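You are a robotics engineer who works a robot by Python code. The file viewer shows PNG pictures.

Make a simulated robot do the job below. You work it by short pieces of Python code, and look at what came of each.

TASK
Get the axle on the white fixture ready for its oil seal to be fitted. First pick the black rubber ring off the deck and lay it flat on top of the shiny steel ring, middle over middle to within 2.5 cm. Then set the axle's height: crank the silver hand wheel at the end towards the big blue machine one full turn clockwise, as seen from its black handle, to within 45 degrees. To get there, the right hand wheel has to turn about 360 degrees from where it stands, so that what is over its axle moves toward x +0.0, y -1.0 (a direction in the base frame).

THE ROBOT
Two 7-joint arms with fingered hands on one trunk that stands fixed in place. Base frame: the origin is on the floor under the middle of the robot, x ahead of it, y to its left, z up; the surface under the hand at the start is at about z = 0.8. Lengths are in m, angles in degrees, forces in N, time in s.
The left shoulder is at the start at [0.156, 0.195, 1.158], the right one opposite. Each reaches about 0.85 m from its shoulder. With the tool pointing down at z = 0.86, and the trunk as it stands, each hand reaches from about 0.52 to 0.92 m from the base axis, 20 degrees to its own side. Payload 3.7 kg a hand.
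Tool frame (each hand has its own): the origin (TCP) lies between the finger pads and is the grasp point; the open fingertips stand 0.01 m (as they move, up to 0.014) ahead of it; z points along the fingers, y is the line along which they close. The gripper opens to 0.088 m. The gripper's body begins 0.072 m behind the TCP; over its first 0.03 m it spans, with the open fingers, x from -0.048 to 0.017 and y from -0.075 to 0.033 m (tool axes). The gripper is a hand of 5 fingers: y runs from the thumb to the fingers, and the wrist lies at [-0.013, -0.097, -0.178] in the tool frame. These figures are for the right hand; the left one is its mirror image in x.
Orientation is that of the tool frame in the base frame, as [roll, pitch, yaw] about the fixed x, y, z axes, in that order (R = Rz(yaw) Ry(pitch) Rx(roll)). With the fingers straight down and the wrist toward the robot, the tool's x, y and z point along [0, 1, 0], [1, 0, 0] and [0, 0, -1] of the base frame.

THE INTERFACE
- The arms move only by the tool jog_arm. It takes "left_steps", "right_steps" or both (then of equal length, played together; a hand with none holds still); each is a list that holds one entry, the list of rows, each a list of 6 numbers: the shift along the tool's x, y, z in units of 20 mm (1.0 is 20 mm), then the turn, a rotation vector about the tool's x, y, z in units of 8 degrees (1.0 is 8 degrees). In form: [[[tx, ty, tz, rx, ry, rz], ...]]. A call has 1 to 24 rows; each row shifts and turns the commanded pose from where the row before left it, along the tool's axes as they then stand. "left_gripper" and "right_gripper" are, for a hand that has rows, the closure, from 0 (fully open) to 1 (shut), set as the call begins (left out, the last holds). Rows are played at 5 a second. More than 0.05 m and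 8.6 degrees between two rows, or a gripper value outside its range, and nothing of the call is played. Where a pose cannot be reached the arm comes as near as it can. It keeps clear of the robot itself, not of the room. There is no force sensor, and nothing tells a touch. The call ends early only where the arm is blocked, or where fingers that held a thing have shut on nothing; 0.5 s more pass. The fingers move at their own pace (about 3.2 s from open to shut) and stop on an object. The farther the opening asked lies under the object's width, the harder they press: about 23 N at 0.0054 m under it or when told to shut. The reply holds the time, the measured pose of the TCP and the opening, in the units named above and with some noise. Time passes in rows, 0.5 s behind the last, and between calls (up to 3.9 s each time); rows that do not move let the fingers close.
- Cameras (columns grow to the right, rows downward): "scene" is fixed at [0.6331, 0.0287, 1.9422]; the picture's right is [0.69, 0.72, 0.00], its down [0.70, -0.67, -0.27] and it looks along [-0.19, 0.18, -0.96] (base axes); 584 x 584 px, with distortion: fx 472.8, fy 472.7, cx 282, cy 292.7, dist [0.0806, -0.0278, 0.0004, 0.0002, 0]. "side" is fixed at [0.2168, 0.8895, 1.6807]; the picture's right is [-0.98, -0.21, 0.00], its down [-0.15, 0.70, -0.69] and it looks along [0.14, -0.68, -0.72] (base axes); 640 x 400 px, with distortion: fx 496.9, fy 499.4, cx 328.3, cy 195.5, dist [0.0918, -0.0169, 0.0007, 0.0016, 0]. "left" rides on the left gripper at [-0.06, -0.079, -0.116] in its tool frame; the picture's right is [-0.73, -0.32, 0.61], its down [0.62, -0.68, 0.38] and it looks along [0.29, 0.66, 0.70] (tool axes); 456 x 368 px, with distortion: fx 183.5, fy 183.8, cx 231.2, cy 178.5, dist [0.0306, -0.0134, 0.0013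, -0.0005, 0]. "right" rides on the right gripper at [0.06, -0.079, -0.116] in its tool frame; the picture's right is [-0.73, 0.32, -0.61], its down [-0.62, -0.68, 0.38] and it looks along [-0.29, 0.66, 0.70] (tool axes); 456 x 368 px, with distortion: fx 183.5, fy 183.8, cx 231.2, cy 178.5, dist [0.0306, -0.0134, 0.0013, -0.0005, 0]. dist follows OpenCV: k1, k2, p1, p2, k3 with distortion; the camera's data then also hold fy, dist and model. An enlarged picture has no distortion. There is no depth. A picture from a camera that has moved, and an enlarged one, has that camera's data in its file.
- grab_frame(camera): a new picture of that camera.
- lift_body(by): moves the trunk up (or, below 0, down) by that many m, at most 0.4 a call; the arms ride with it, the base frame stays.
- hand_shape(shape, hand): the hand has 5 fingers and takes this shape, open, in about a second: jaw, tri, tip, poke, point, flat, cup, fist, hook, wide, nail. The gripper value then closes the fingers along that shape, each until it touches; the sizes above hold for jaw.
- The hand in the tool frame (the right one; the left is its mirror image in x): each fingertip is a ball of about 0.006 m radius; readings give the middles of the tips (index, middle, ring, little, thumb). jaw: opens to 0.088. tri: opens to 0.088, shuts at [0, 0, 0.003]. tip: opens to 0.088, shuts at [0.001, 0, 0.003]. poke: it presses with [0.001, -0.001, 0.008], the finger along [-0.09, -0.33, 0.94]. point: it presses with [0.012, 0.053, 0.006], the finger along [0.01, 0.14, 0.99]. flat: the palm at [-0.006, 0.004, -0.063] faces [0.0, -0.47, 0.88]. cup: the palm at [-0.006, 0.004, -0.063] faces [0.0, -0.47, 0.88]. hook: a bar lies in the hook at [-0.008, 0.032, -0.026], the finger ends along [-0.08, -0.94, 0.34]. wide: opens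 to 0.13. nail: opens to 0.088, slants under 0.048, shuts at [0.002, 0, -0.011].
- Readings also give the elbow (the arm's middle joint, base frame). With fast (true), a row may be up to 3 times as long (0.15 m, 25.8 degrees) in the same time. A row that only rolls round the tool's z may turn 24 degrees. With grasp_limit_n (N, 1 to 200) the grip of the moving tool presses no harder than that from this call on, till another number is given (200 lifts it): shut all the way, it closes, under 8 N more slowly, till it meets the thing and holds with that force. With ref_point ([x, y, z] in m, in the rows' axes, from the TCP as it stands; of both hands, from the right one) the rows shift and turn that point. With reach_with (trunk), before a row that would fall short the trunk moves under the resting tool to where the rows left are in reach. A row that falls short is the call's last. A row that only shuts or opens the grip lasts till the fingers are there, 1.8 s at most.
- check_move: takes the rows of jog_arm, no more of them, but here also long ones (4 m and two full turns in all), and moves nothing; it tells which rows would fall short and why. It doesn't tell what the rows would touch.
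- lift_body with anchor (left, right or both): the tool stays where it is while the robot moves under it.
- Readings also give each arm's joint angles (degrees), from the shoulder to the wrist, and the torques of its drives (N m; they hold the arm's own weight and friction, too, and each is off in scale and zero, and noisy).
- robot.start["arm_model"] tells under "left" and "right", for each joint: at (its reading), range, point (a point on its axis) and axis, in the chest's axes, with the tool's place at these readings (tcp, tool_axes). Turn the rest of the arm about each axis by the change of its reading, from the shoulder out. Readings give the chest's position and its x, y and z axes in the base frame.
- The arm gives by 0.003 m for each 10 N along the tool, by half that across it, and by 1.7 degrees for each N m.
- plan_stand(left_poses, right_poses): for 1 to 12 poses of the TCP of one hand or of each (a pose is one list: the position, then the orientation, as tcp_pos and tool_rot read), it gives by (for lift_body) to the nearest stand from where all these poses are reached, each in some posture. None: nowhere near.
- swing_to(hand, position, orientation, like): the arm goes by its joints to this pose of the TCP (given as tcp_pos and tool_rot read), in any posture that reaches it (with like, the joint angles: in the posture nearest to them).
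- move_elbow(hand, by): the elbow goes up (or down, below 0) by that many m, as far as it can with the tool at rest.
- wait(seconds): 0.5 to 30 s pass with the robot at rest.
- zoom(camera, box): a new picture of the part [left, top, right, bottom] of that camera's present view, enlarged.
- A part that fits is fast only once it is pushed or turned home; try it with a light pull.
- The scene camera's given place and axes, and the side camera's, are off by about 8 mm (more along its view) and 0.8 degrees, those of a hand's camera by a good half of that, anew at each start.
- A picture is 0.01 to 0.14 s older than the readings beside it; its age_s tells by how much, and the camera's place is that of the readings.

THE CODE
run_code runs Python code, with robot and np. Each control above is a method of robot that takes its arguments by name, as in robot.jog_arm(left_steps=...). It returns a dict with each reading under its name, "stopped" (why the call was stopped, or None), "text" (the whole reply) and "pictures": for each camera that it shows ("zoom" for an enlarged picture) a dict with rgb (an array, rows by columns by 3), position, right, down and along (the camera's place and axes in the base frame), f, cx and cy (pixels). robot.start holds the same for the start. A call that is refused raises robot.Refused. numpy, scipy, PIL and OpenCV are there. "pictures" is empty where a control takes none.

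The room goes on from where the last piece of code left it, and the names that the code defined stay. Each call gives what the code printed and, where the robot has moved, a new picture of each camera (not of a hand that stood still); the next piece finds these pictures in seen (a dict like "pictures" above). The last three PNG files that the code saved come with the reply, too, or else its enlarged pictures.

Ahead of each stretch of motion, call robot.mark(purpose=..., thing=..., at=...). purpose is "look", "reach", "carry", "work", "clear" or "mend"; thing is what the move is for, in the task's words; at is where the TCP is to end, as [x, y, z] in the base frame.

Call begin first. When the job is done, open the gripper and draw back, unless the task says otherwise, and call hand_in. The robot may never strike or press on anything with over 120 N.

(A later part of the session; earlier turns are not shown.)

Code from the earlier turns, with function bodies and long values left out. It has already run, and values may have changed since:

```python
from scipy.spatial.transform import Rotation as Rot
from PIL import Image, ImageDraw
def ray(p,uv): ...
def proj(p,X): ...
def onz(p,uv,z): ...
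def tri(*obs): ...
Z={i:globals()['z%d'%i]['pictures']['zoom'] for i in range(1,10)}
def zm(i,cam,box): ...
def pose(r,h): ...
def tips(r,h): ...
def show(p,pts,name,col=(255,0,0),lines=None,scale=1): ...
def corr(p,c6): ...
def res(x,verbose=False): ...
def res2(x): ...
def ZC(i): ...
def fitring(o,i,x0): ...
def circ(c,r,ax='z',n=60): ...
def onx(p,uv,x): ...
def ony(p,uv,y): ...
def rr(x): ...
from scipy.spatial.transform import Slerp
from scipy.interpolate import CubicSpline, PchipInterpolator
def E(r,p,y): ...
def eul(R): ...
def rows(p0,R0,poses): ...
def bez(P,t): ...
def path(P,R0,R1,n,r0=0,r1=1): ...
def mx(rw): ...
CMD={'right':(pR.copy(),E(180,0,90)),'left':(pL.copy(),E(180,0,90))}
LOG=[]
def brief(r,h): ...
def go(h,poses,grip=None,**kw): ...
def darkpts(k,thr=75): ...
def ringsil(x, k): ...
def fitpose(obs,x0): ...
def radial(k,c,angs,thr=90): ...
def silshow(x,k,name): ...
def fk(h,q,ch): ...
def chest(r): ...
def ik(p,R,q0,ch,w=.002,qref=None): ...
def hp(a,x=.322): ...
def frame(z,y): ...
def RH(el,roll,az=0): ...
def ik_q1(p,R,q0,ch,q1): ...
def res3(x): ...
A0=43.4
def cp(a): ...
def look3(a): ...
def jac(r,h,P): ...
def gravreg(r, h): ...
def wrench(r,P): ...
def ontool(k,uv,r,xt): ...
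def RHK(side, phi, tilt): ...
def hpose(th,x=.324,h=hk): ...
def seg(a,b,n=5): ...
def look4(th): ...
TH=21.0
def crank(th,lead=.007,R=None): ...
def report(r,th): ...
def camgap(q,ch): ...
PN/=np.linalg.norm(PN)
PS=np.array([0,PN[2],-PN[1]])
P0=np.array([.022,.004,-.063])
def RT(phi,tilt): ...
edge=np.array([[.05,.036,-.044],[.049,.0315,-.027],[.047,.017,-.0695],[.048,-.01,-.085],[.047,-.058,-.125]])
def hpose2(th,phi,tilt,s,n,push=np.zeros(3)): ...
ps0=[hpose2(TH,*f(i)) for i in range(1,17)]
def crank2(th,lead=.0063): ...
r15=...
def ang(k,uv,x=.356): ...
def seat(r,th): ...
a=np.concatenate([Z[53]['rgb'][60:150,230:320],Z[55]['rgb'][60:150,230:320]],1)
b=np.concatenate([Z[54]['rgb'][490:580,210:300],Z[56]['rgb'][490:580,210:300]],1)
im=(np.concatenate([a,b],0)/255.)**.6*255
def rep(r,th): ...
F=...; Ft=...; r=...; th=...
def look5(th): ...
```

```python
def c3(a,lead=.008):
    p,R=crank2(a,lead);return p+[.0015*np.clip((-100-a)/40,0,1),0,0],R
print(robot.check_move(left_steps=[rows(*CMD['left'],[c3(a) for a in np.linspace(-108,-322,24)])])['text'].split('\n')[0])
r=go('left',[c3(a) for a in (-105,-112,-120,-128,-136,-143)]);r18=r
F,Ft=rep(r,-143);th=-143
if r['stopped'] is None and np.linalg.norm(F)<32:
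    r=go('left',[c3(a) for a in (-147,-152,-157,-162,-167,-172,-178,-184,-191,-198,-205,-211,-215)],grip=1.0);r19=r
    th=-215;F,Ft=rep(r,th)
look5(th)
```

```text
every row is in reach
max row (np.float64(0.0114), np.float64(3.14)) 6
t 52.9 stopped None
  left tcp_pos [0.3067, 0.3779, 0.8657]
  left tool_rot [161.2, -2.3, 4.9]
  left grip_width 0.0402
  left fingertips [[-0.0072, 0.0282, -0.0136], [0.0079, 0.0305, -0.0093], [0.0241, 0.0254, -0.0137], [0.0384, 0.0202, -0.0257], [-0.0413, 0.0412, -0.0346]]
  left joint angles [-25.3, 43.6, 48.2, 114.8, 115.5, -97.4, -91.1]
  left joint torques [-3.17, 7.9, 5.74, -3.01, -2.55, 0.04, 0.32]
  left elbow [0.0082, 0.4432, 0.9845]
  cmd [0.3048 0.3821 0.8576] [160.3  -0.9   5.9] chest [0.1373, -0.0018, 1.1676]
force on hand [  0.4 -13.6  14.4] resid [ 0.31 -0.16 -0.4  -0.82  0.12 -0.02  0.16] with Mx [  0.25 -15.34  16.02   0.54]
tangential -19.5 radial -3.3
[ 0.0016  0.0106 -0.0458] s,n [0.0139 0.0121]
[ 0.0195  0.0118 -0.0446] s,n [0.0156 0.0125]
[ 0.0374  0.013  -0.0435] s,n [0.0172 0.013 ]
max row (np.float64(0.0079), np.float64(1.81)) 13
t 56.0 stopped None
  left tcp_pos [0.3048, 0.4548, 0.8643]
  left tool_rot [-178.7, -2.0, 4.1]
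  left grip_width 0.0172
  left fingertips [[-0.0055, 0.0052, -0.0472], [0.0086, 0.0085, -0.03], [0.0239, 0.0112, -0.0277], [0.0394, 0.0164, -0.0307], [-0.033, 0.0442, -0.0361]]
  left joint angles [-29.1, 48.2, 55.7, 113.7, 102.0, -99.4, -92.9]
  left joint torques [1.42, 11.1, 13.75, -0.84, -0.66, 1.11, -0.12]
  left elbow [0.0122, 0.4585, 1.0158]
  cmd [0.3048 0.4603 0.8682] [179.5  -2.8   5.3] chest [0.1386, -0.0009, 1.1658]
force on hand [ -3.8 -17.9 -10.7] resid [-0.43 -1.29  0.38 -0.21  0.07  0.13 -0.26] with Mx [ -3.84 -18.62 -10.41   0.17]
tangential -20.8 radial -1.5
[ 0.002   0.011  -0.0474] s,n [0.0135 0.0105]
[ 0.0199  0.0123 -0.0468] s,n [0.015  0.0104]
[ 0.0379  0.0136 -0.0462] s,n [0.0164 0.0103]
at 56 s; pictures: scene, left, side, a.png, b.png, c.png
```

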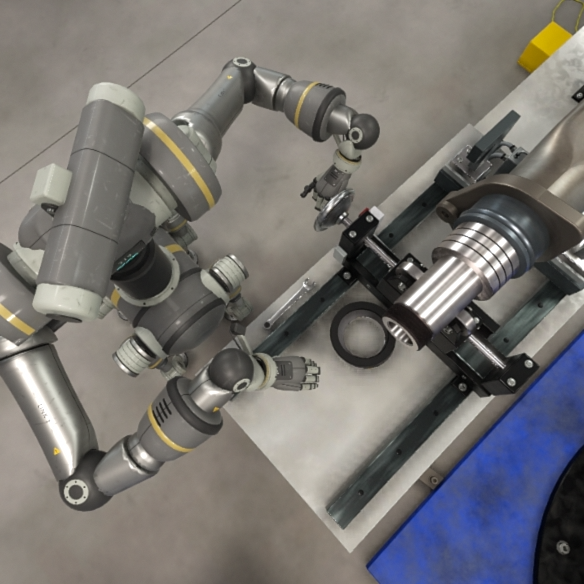

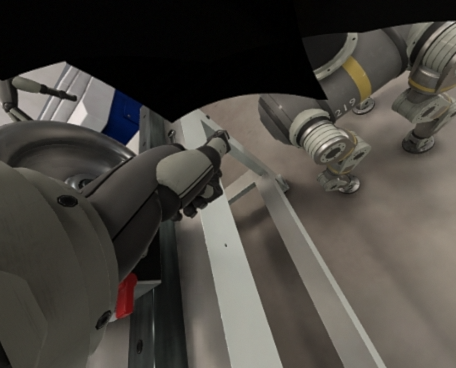

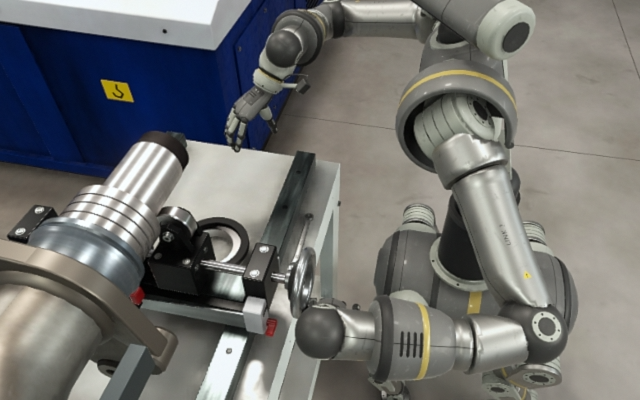

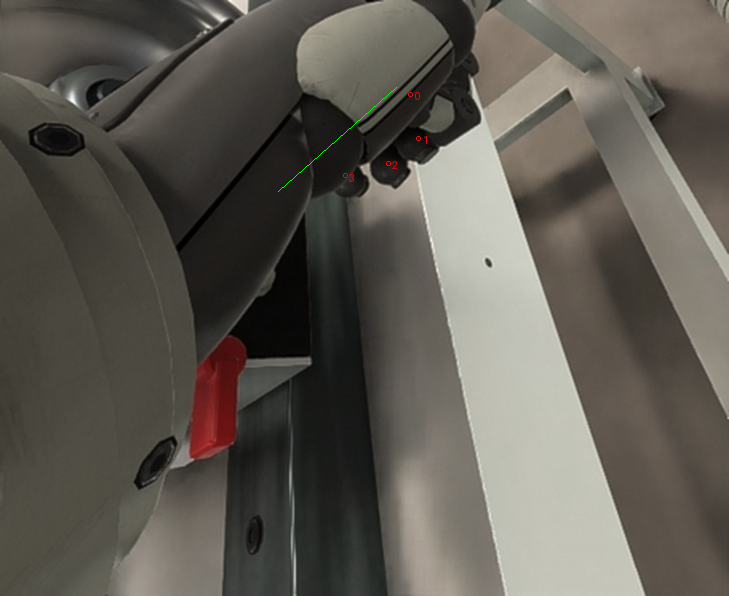

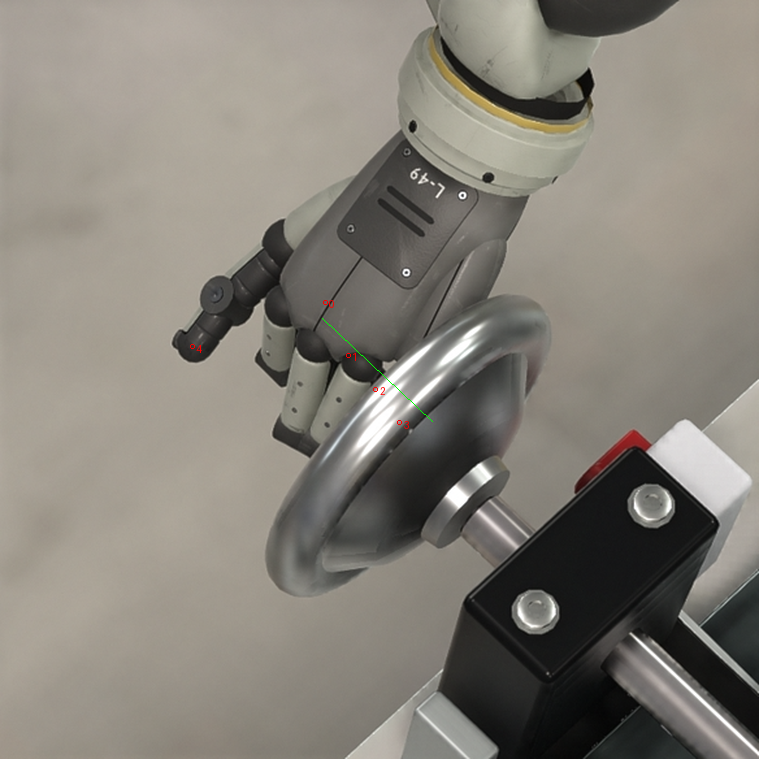

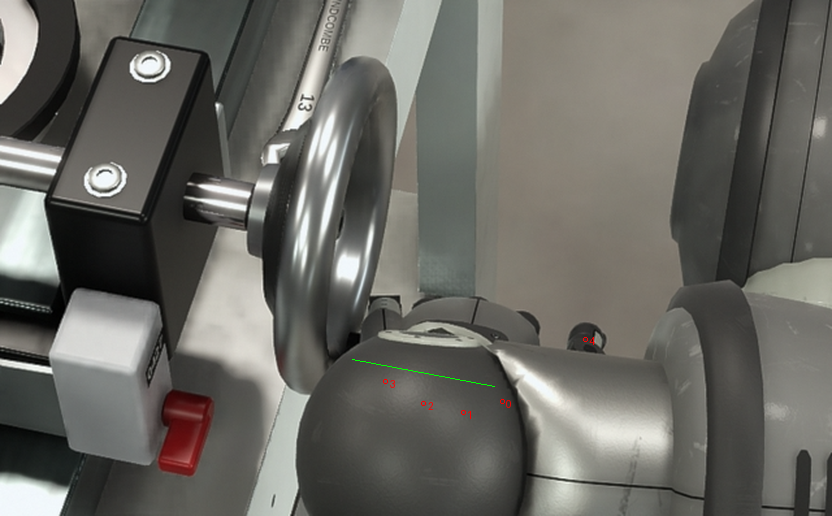

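```python
def c4(a,phiend=38):
    w=np.clip((-204-a)/112,0,1.1);t=np.array([0,-np.cos(np.radians(a)),np.sin(np.radians(a))])
    phi=-.5+(phiend+.5)*min(1,w/.85)
    return hpose2(a,phi,6,.0245+.0005*w,.0118+.004*w,.008*t+[.0015,0,0])
print(c4(-204)[0],CMD['left'][0])
angs=(-208,-215,-223,-232,-241,-250,-259,-268,-277,-286,-295,-303,-310,-315,-317)
for pe in (30,35,40,45):
    print(pe,robot.check_move(left_steps=[rows(*CMD['left'],[c4(a,pe) for a in angs]+[c4(-325,pe)])])['text'].split('\n')[0])
    p,R=c4(-317,pe);print(ik(p,R,np.array(r19['left_joint angles']),chest(r19),w=.01)[0].round(0))
```

```text
[0.30482138 0.45919626 0.86759615] [0.30482138 0.46025817 0.86818387]
30 every row is in reach
[ -30.   52.   74.  133.   90. -110.  -78.]
35 every row is in reach
[ -30.   53.   74.  136.   86. -111.  -77.]
40 every row is in reach
[ -31.   53.   73.  138.   81. -112.  -76.]
45 every row is in reach
[ -31.   54.   72.  141.   77. -113.  -74.]
at 56 s; pictures: scene, side
```

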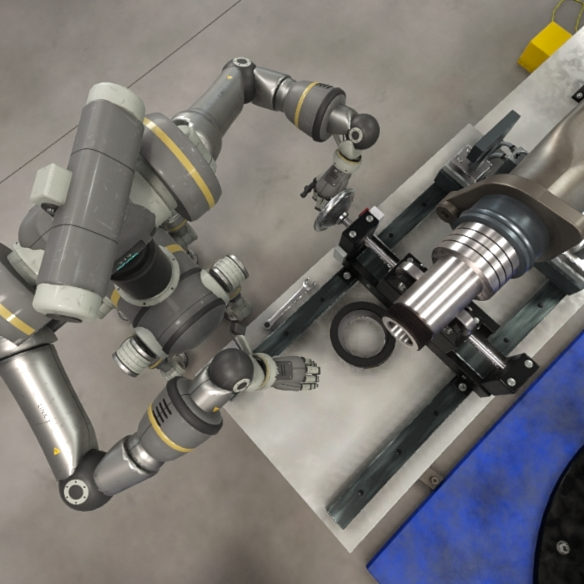

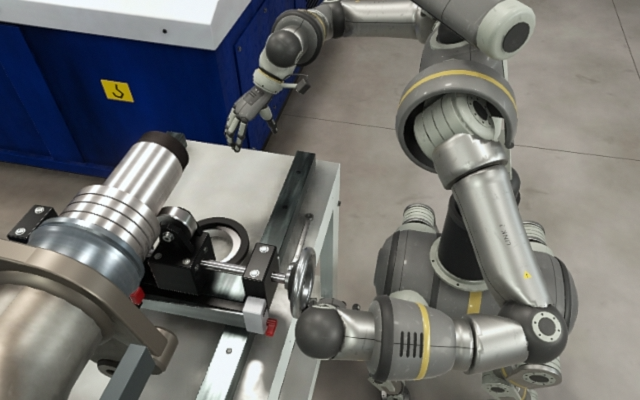

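```python
robot.mark(purpose='work',thing='silver hand wheel',at=[float(a) for a in c4(-317,38)[0]])
r=go('left',[c4(a,38) for a in angs]);r20=r
F,Ft=rep(r,-316.6);look5(-316.6)
```

```text
max row (np.float64(0.0109), np.float64(3.64)) 15
t 59.6 stopped None
  left tcp_pos [0.3034, 0.4814, 0.9726]
  left tool_rot [-139.3, -3.4, 2.1]
  left grip_width 0.0126
  left fingertips [[-0.0057, -0.0006, -0.0551], [0.0087, 0.0032, -0.0401], [0.0229, 0.0051, -0.0361], [0.0393, 0.0138, -0.0291], [-0.033, 0.0442, -0.0361]]
  left joint angles [-45.1, 56.4, 79.1, 138.3, 83.4, -103.8, -73.3]
  left joint torques [7.02, 11.03, 17.85, 1.74, -0.07, 1.8, -0.12]
  left elbow [0.0125, 0.4886, 1.0896]
  cmd [0.3048 0.4791 0.9763] [-142.1   -5.5    2.4] chest [0.1381, 0.0024, 1.1655]
force on hand [ -6.1   4.  -42.9] resid [-0.28 -0.57  0.31 -0.53  0.08  0.06 -0.13] with Mx [ -6.05   2.61 -43.24   0.34]
tangential -32.4 radial -28.4
[ 0.0025  0.0133 -0.035 ] s,n [0.0214 0.0203]
[ 0.0204  0.0145 -0.0346] s,n [0.0226 0.0201]
[ 0.0384  0.0157 -0.0343] s,n [0.0238 0.0199]
at 60 s; pictures: scene, right, left, side, a.png, b.png, c.png
```

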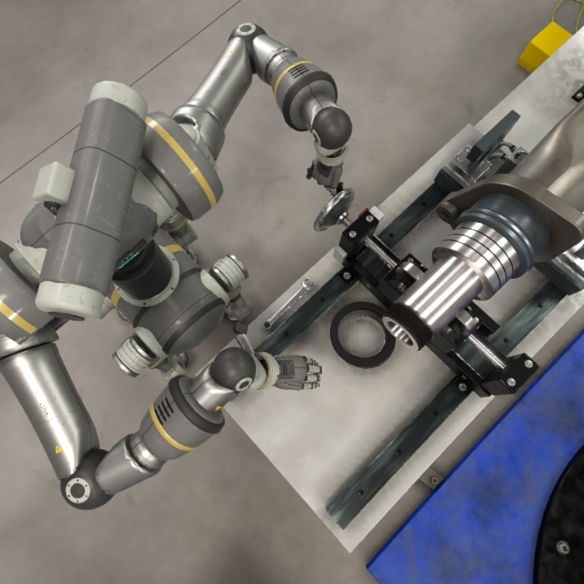

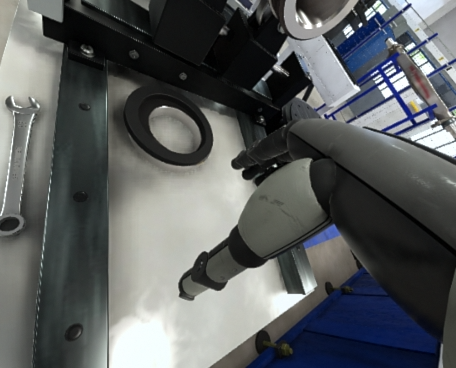

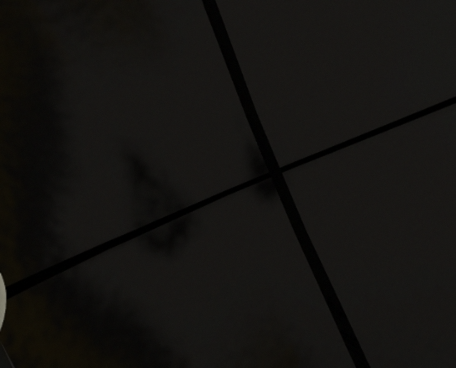

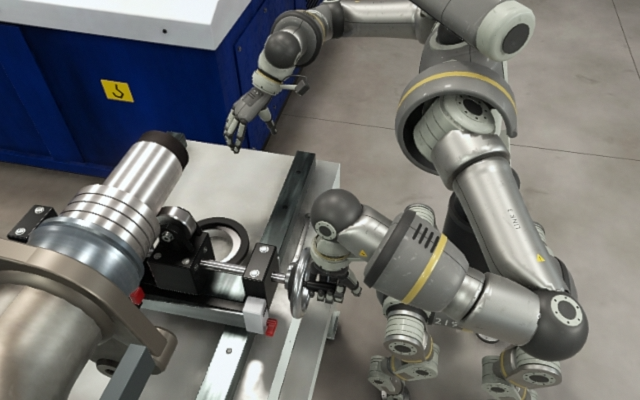

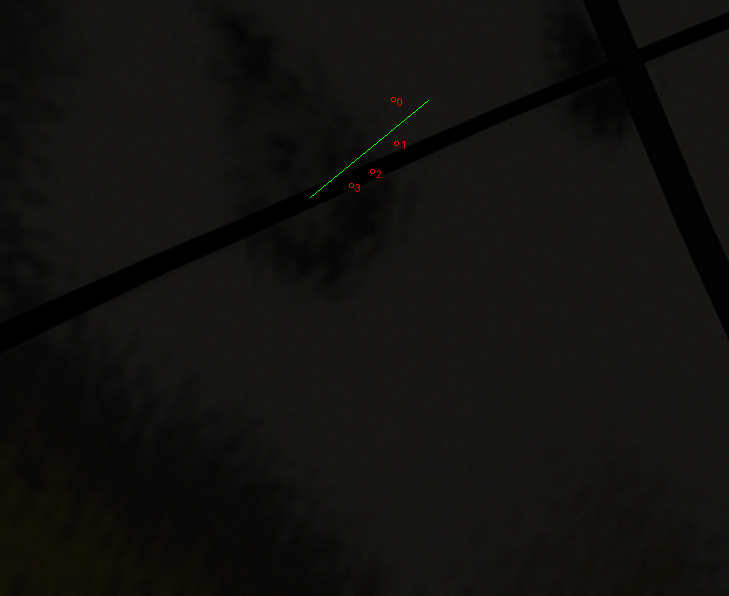

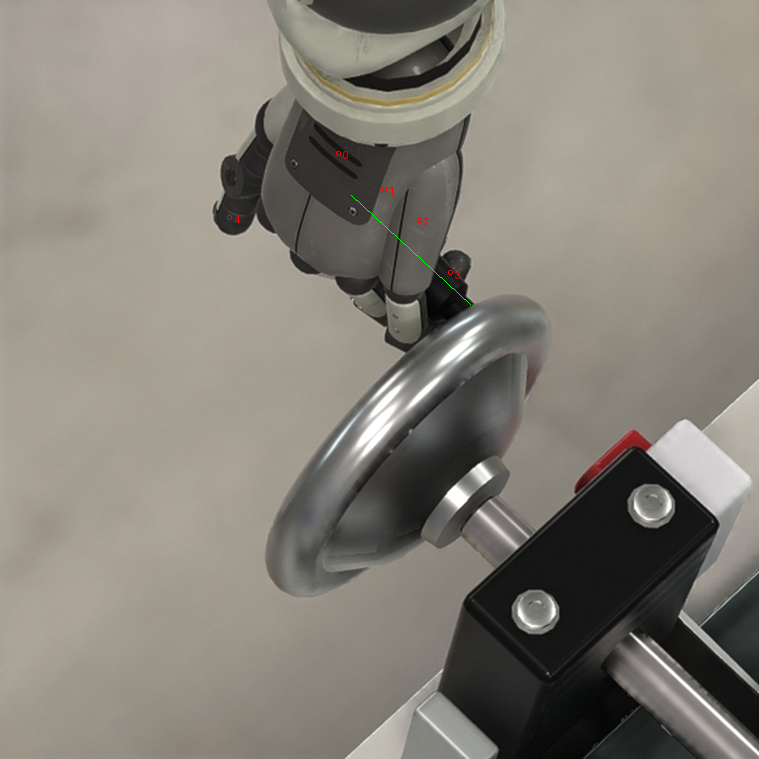

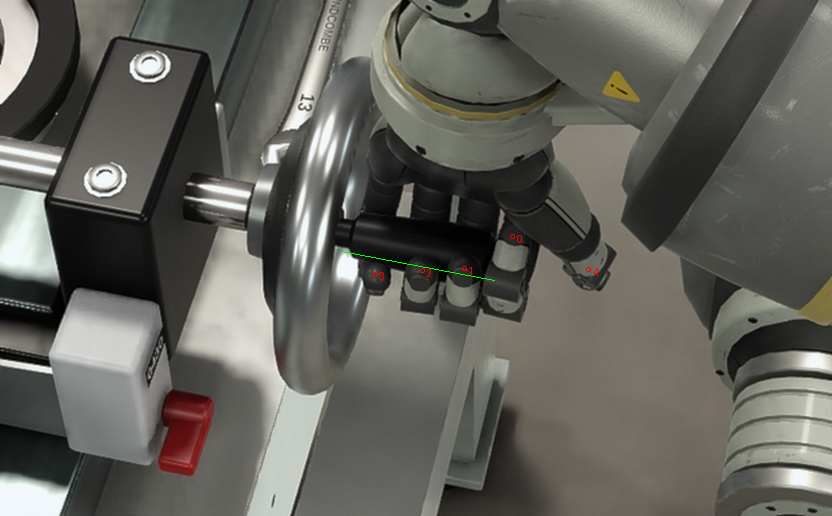

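```python
print(ang(50,np.array([343,232])/1.3),ang(49,np.array([459,313])/1.3), 'start',ang(46,np.array([201,265])/1.3),ang(45,np.array([451,456])/1.3))
THF=34.5;seat(r20,THF)
pc,Rc=CMD['left']
pm,Rm=pose(r20,'left');hnow=Rm.T@(hp(THF,.3255)-pm)
def hq(x,h): return hp(THF,x)-Rc@h
hfree=np.array([.022,.007,-.0455])
K=np.array([pc,hq(.3255,hnow),hq(.3255,hnow+[0,-.002,0]),hq(.3235,hfree),hq(.29,hfree),hq(.262,hfree)+[0,.002,0],hq(.24,hfree)+[0,.035,.012],hq(.232,hfree)+[0,.075,.03]])
f=PchipInterpolator([0,2,4,7,10,12,15,19],K)
Rend=RT(20,25);sl=Slerp([0,1],Rot.from_matrix([Rc,Rend]))
ps_out=[(f(i),sl(.5-.5*np.cos(np.pi*np.clip((i-10)/9,0,1))).as_matrix()) for i in range(1,20)]
print(mx(rows(pc,Rc,ps_out)));print(robot.check_move(left_steps=[rows(pc,Rc,ps_out)])['text'])
q=np.array(r20['left_joint angles'])
for p,R in ps_out[6::2]:
    q,e=ik(p,R,q,chest(r20),w=.01);print(q.round(0),round(e,1),camgap(q,chest(r20)),'max x',(p+edge@R.T)[:,0].max().round(3))
```

```text
(np.float64(36.0), np.float64(1.5)) (np.float64(34.25), np.float64(2.6)) start (np.float64(43.5), np.float64(2.0)) (np.float64(44.0), np.float64(0.8))
[ 0.0025  0.0147 -0.0428] s,n [0.0189 0.0128]
[ 0.0205  0.0159 -0.0424] s,n [0.0202 0.0125]
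[ 0.0384  0.0171 -0.0421] s,n [0.0214 0.0123]
(np.float64(0.016), np.float64(4.53))
every row is in reach
left fingertips at the last pose, as now bent (base frame): [[0.196, 0.529, 1.04], [0.214, 0.534, 1.03], [0.228, 0.539, 1.03], [0.247, 0.539, 1.027], [0.192, 0.489, 1.002]]
[ -44.   54.   78.  139.   84. -101.  -74.] 0.0 (np.float64(0.086), np.float64(0.045)) max x 0.354
[ -45.   50.   79.  141.   84. -102.  -77.] 0.0 (np.float64(0.087), np.float64(0.043)) max x 0.335
[ -45.   43.   82.  143.   85. -103.  -81.] 0.0 (np.float64(0.087), np.float64(0.043)) max x 0.306
[ -44.   37.   86.  140.   89. -103.  -87.] 0.0 (np.float64(0.085), np.float64(0.046)) max x 0.284
[ -42.   34.   91.  132.   95. -104.  -92.] 0.0 (np.float64(0.084), np.float64(0.049)) max x 0.271
[ -40.   34.   93.  125.  100. -104.  -95.] 0.0 (np.float64(0.083), np.float64(0.05)) max x 0.265
[ -40.   35.   95.  119.  102. -105.  -96.] 0.0 (np.float64(0.083), np.float64(0.05)) max x 0.262
at 60 s; pictures: scene, side
```

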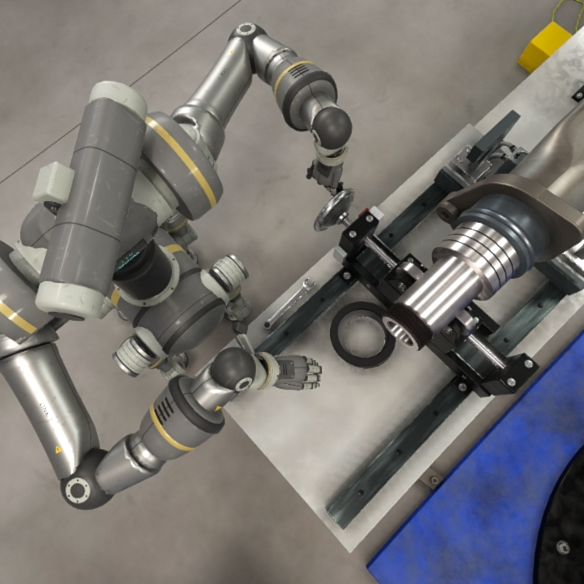

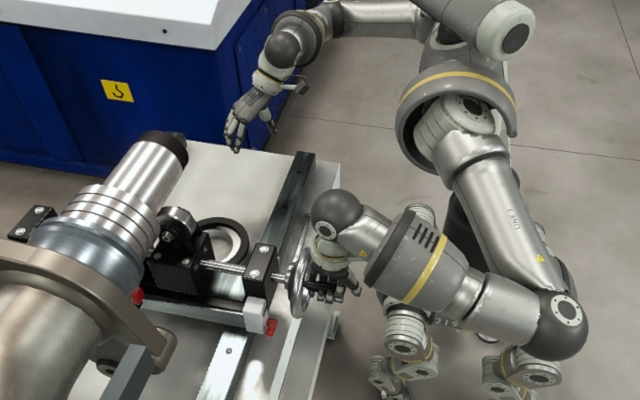

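```python
kn=[0,2,4,7,10,12]
fh=PchipInterpolator(kn,np.array([Rc.T@(hp(THF,.3255)-pc),hnow,hnow+[0,-.002,0],hfree,hfree,hfree]))
fx=PchipInterpolator(kn+[15,19],[.3255,.3255,.3255,.3235,.29,.262,.24,.235])
fphi=PchipInterpolator([0,2,10,19],[38,38,26,10]);ftl=PchipInterpolator([0,10,11,18,19],[6,6,7.5,39,40])
fo=PchipInterpolator([0,11,12,15,19],np.array([[0,0,0],[0,0,0],[0,.002,0],[0,.035,.015],[0,.07,.035]]))
ps_out=[]
for i in range(1,20):
    R=RT(float(fphi(i)),float(ftl(i)));ps_out.append((hp(THF,float(fx(i)))-R@fh(min(i,12))+fo(i),R))
c=robot.check_move(left_steps=[rows(pc,Rc,ps_out)])['text'];print(c,mx(rows(pc,Rc,ps_out)))
print([float((p+edge@R.T)[:,0].max().round(3)) for p,R in ps_out])
if c.startswith('every row'):
    robot.mark(purpose='clear',thing='silver hand wheel',at=[float(a) for a in ps_out[-1][0]])
    r=go('left',ps_out,grip=0.0);r21=r
    zm(60,'scene',[290,150,410,270]);zm(61,'side',[230,210,370,350]);zm(62,'scene',[260,280,460,500])
    for nme,a,b in(('a.png',2,60),('b.png',3,61),('c.png',1,62)): Image.fromarray(np.concatenate([Z[a]['rgb'],Z[b]['rgb']],1)).save(nme)
```

```text
every row is in reach
left fingertips at the last pose, as now bent (base frame): [[0.207, 0.503, 1.028], [0.226, 0.51, 1.02], [0.239, 0.517, 1.022], [0.257, 0.521, 1.022], [0.218, 0.457, 0.998]] (np.float64(0.0143), np.float64(6.13))
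[0.355, 0.355, 0.355, 0.355, 0.355, 0.355, 0.354, 0.348, 0.335, 0.321, 0.307, 0.294, 0.286, 0.281, 0.278, 0.277, 0.276, 0.275, 0.275]
max row (np.float64(0.0143), np.float64(6.13)) 19
t 63.8 stopped None
  left tcp_pos [0.2275, 0.5193, 0.9804]
  left tool_rot [-177.2, -23.5, 33.5]
  left grip_width 0.0397
  left fingertips [[-0.0073, 0.0284, -0.0134], [0.008, 0.0314, -0.0097], [0.0238, 0.0255, -0.013], [0.0395, 0.0178, -0.0261], [-0.0413, 0.0399, -0.0349]]
  left joint angles [-38.6, 28.5, 91.8, 121.6, 109.2, -93.6, -88.3]
  left joint torques [-5.73, 6.54, 6.65, 1.99, 0.37, 0.46, -0.15]
  left elbow [-0.0828, 0.3798, 1.016]
  cmd [0.228  0.5189 0.9805] [-177.1  -23.4   33.4] chest [0.1382, 0.0002, 1.1651]
at 64 s; pictures: scene, left, side, a.png, b.png, c.png
```

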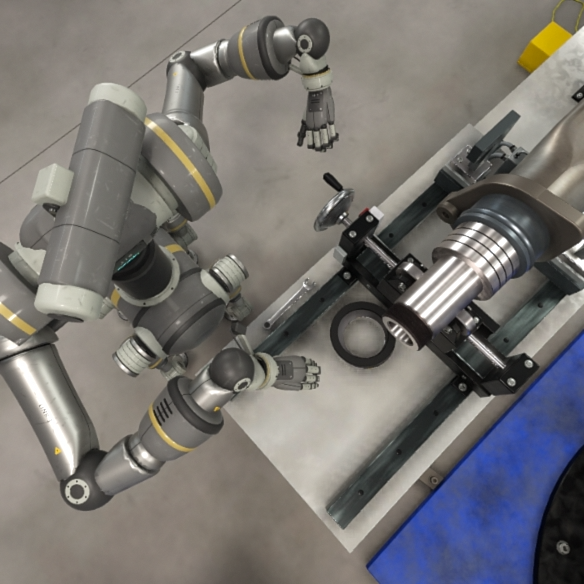

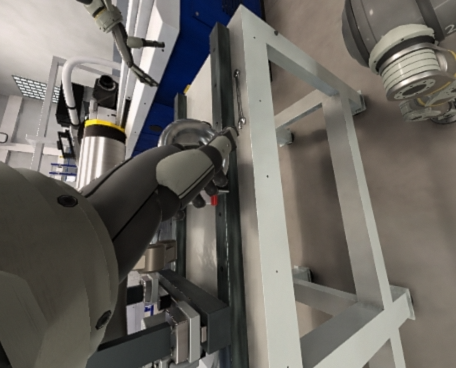

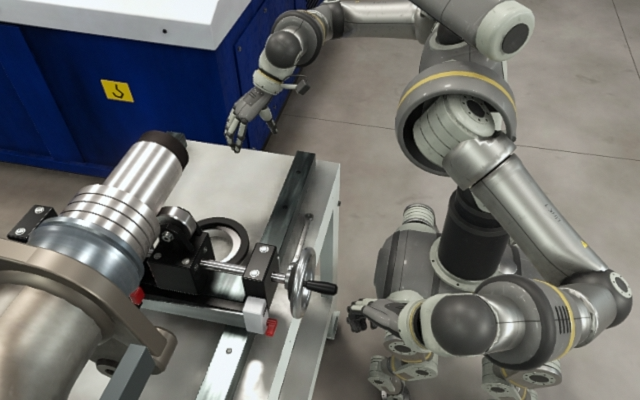

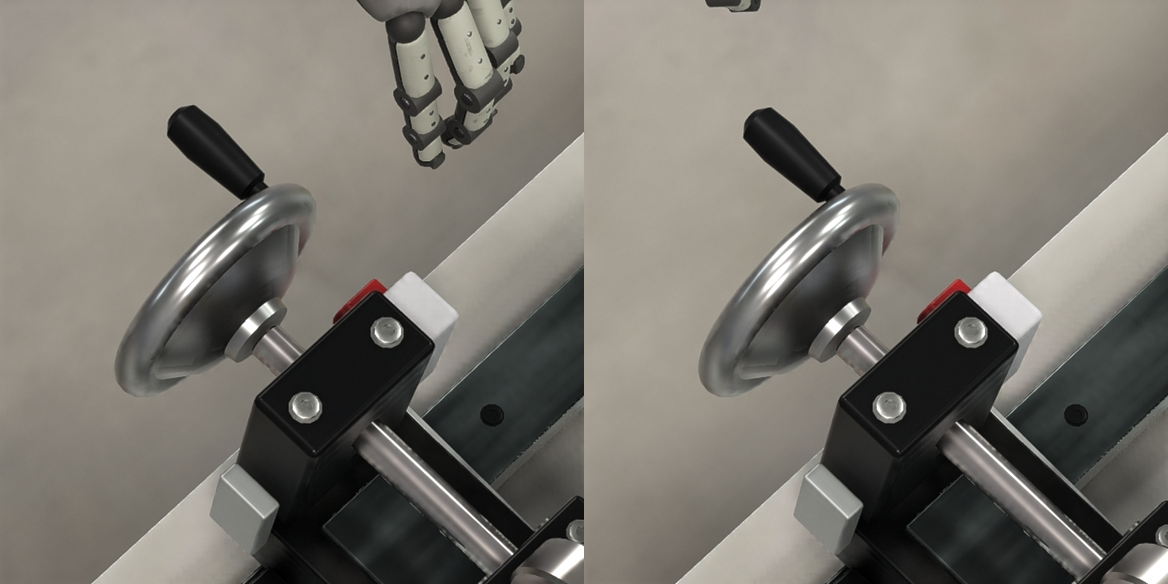

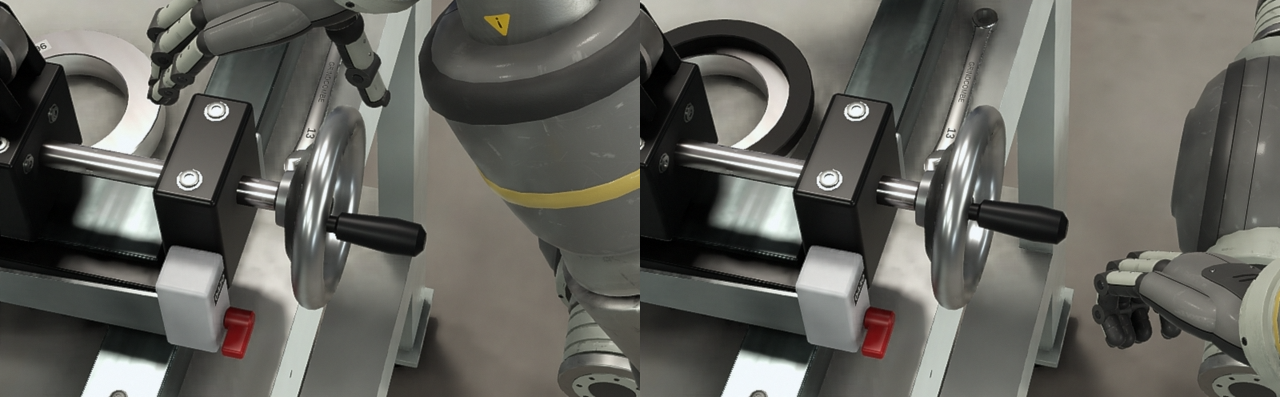

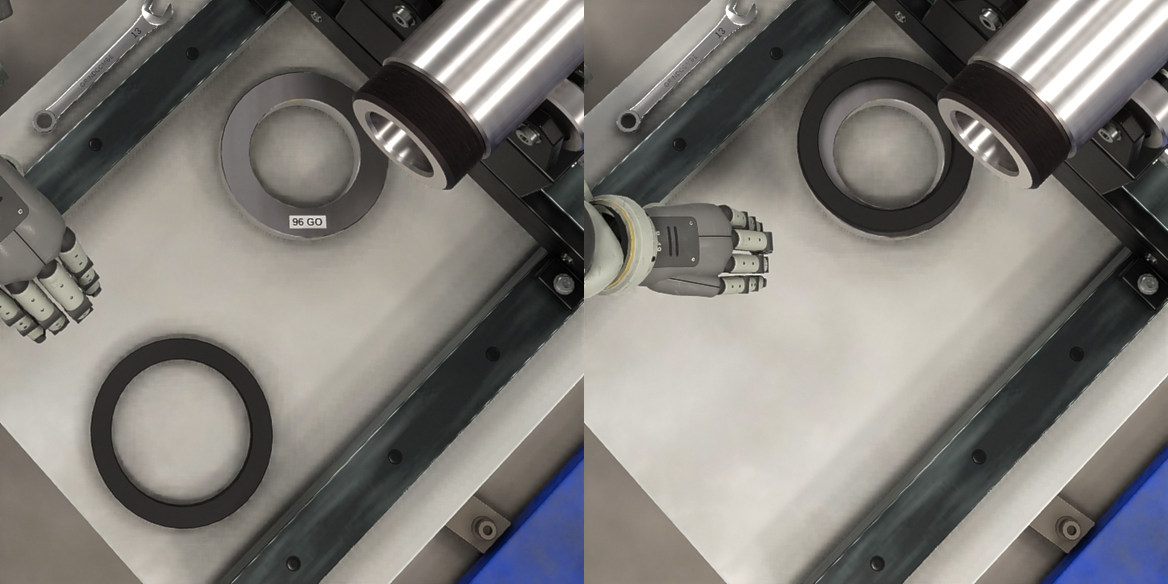

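```python
a0=ang(3,(332,223))[0];a1=ang(61,(334,211))[0];print('turned',360+a0-a1)
zm(63,'side',[245,295,285,325]);zm(64,'right',[105,65,235,180])
```

```text
turned 367.75
at 64 s; pictures: 263_zoom.png, 264_zoom.png
```

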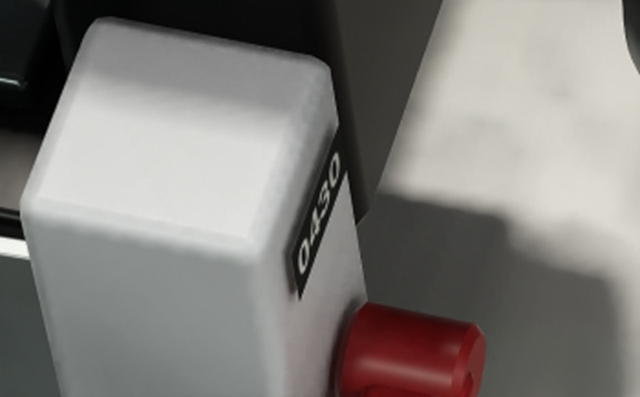

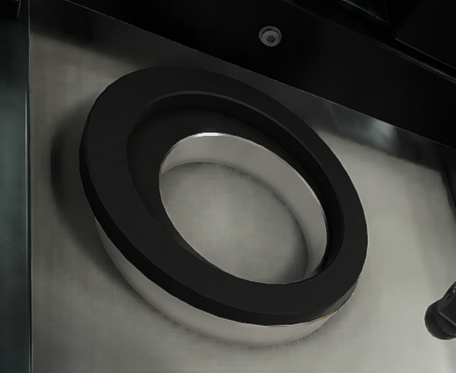

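Request:
hand_in()

```text
Handed in.
```

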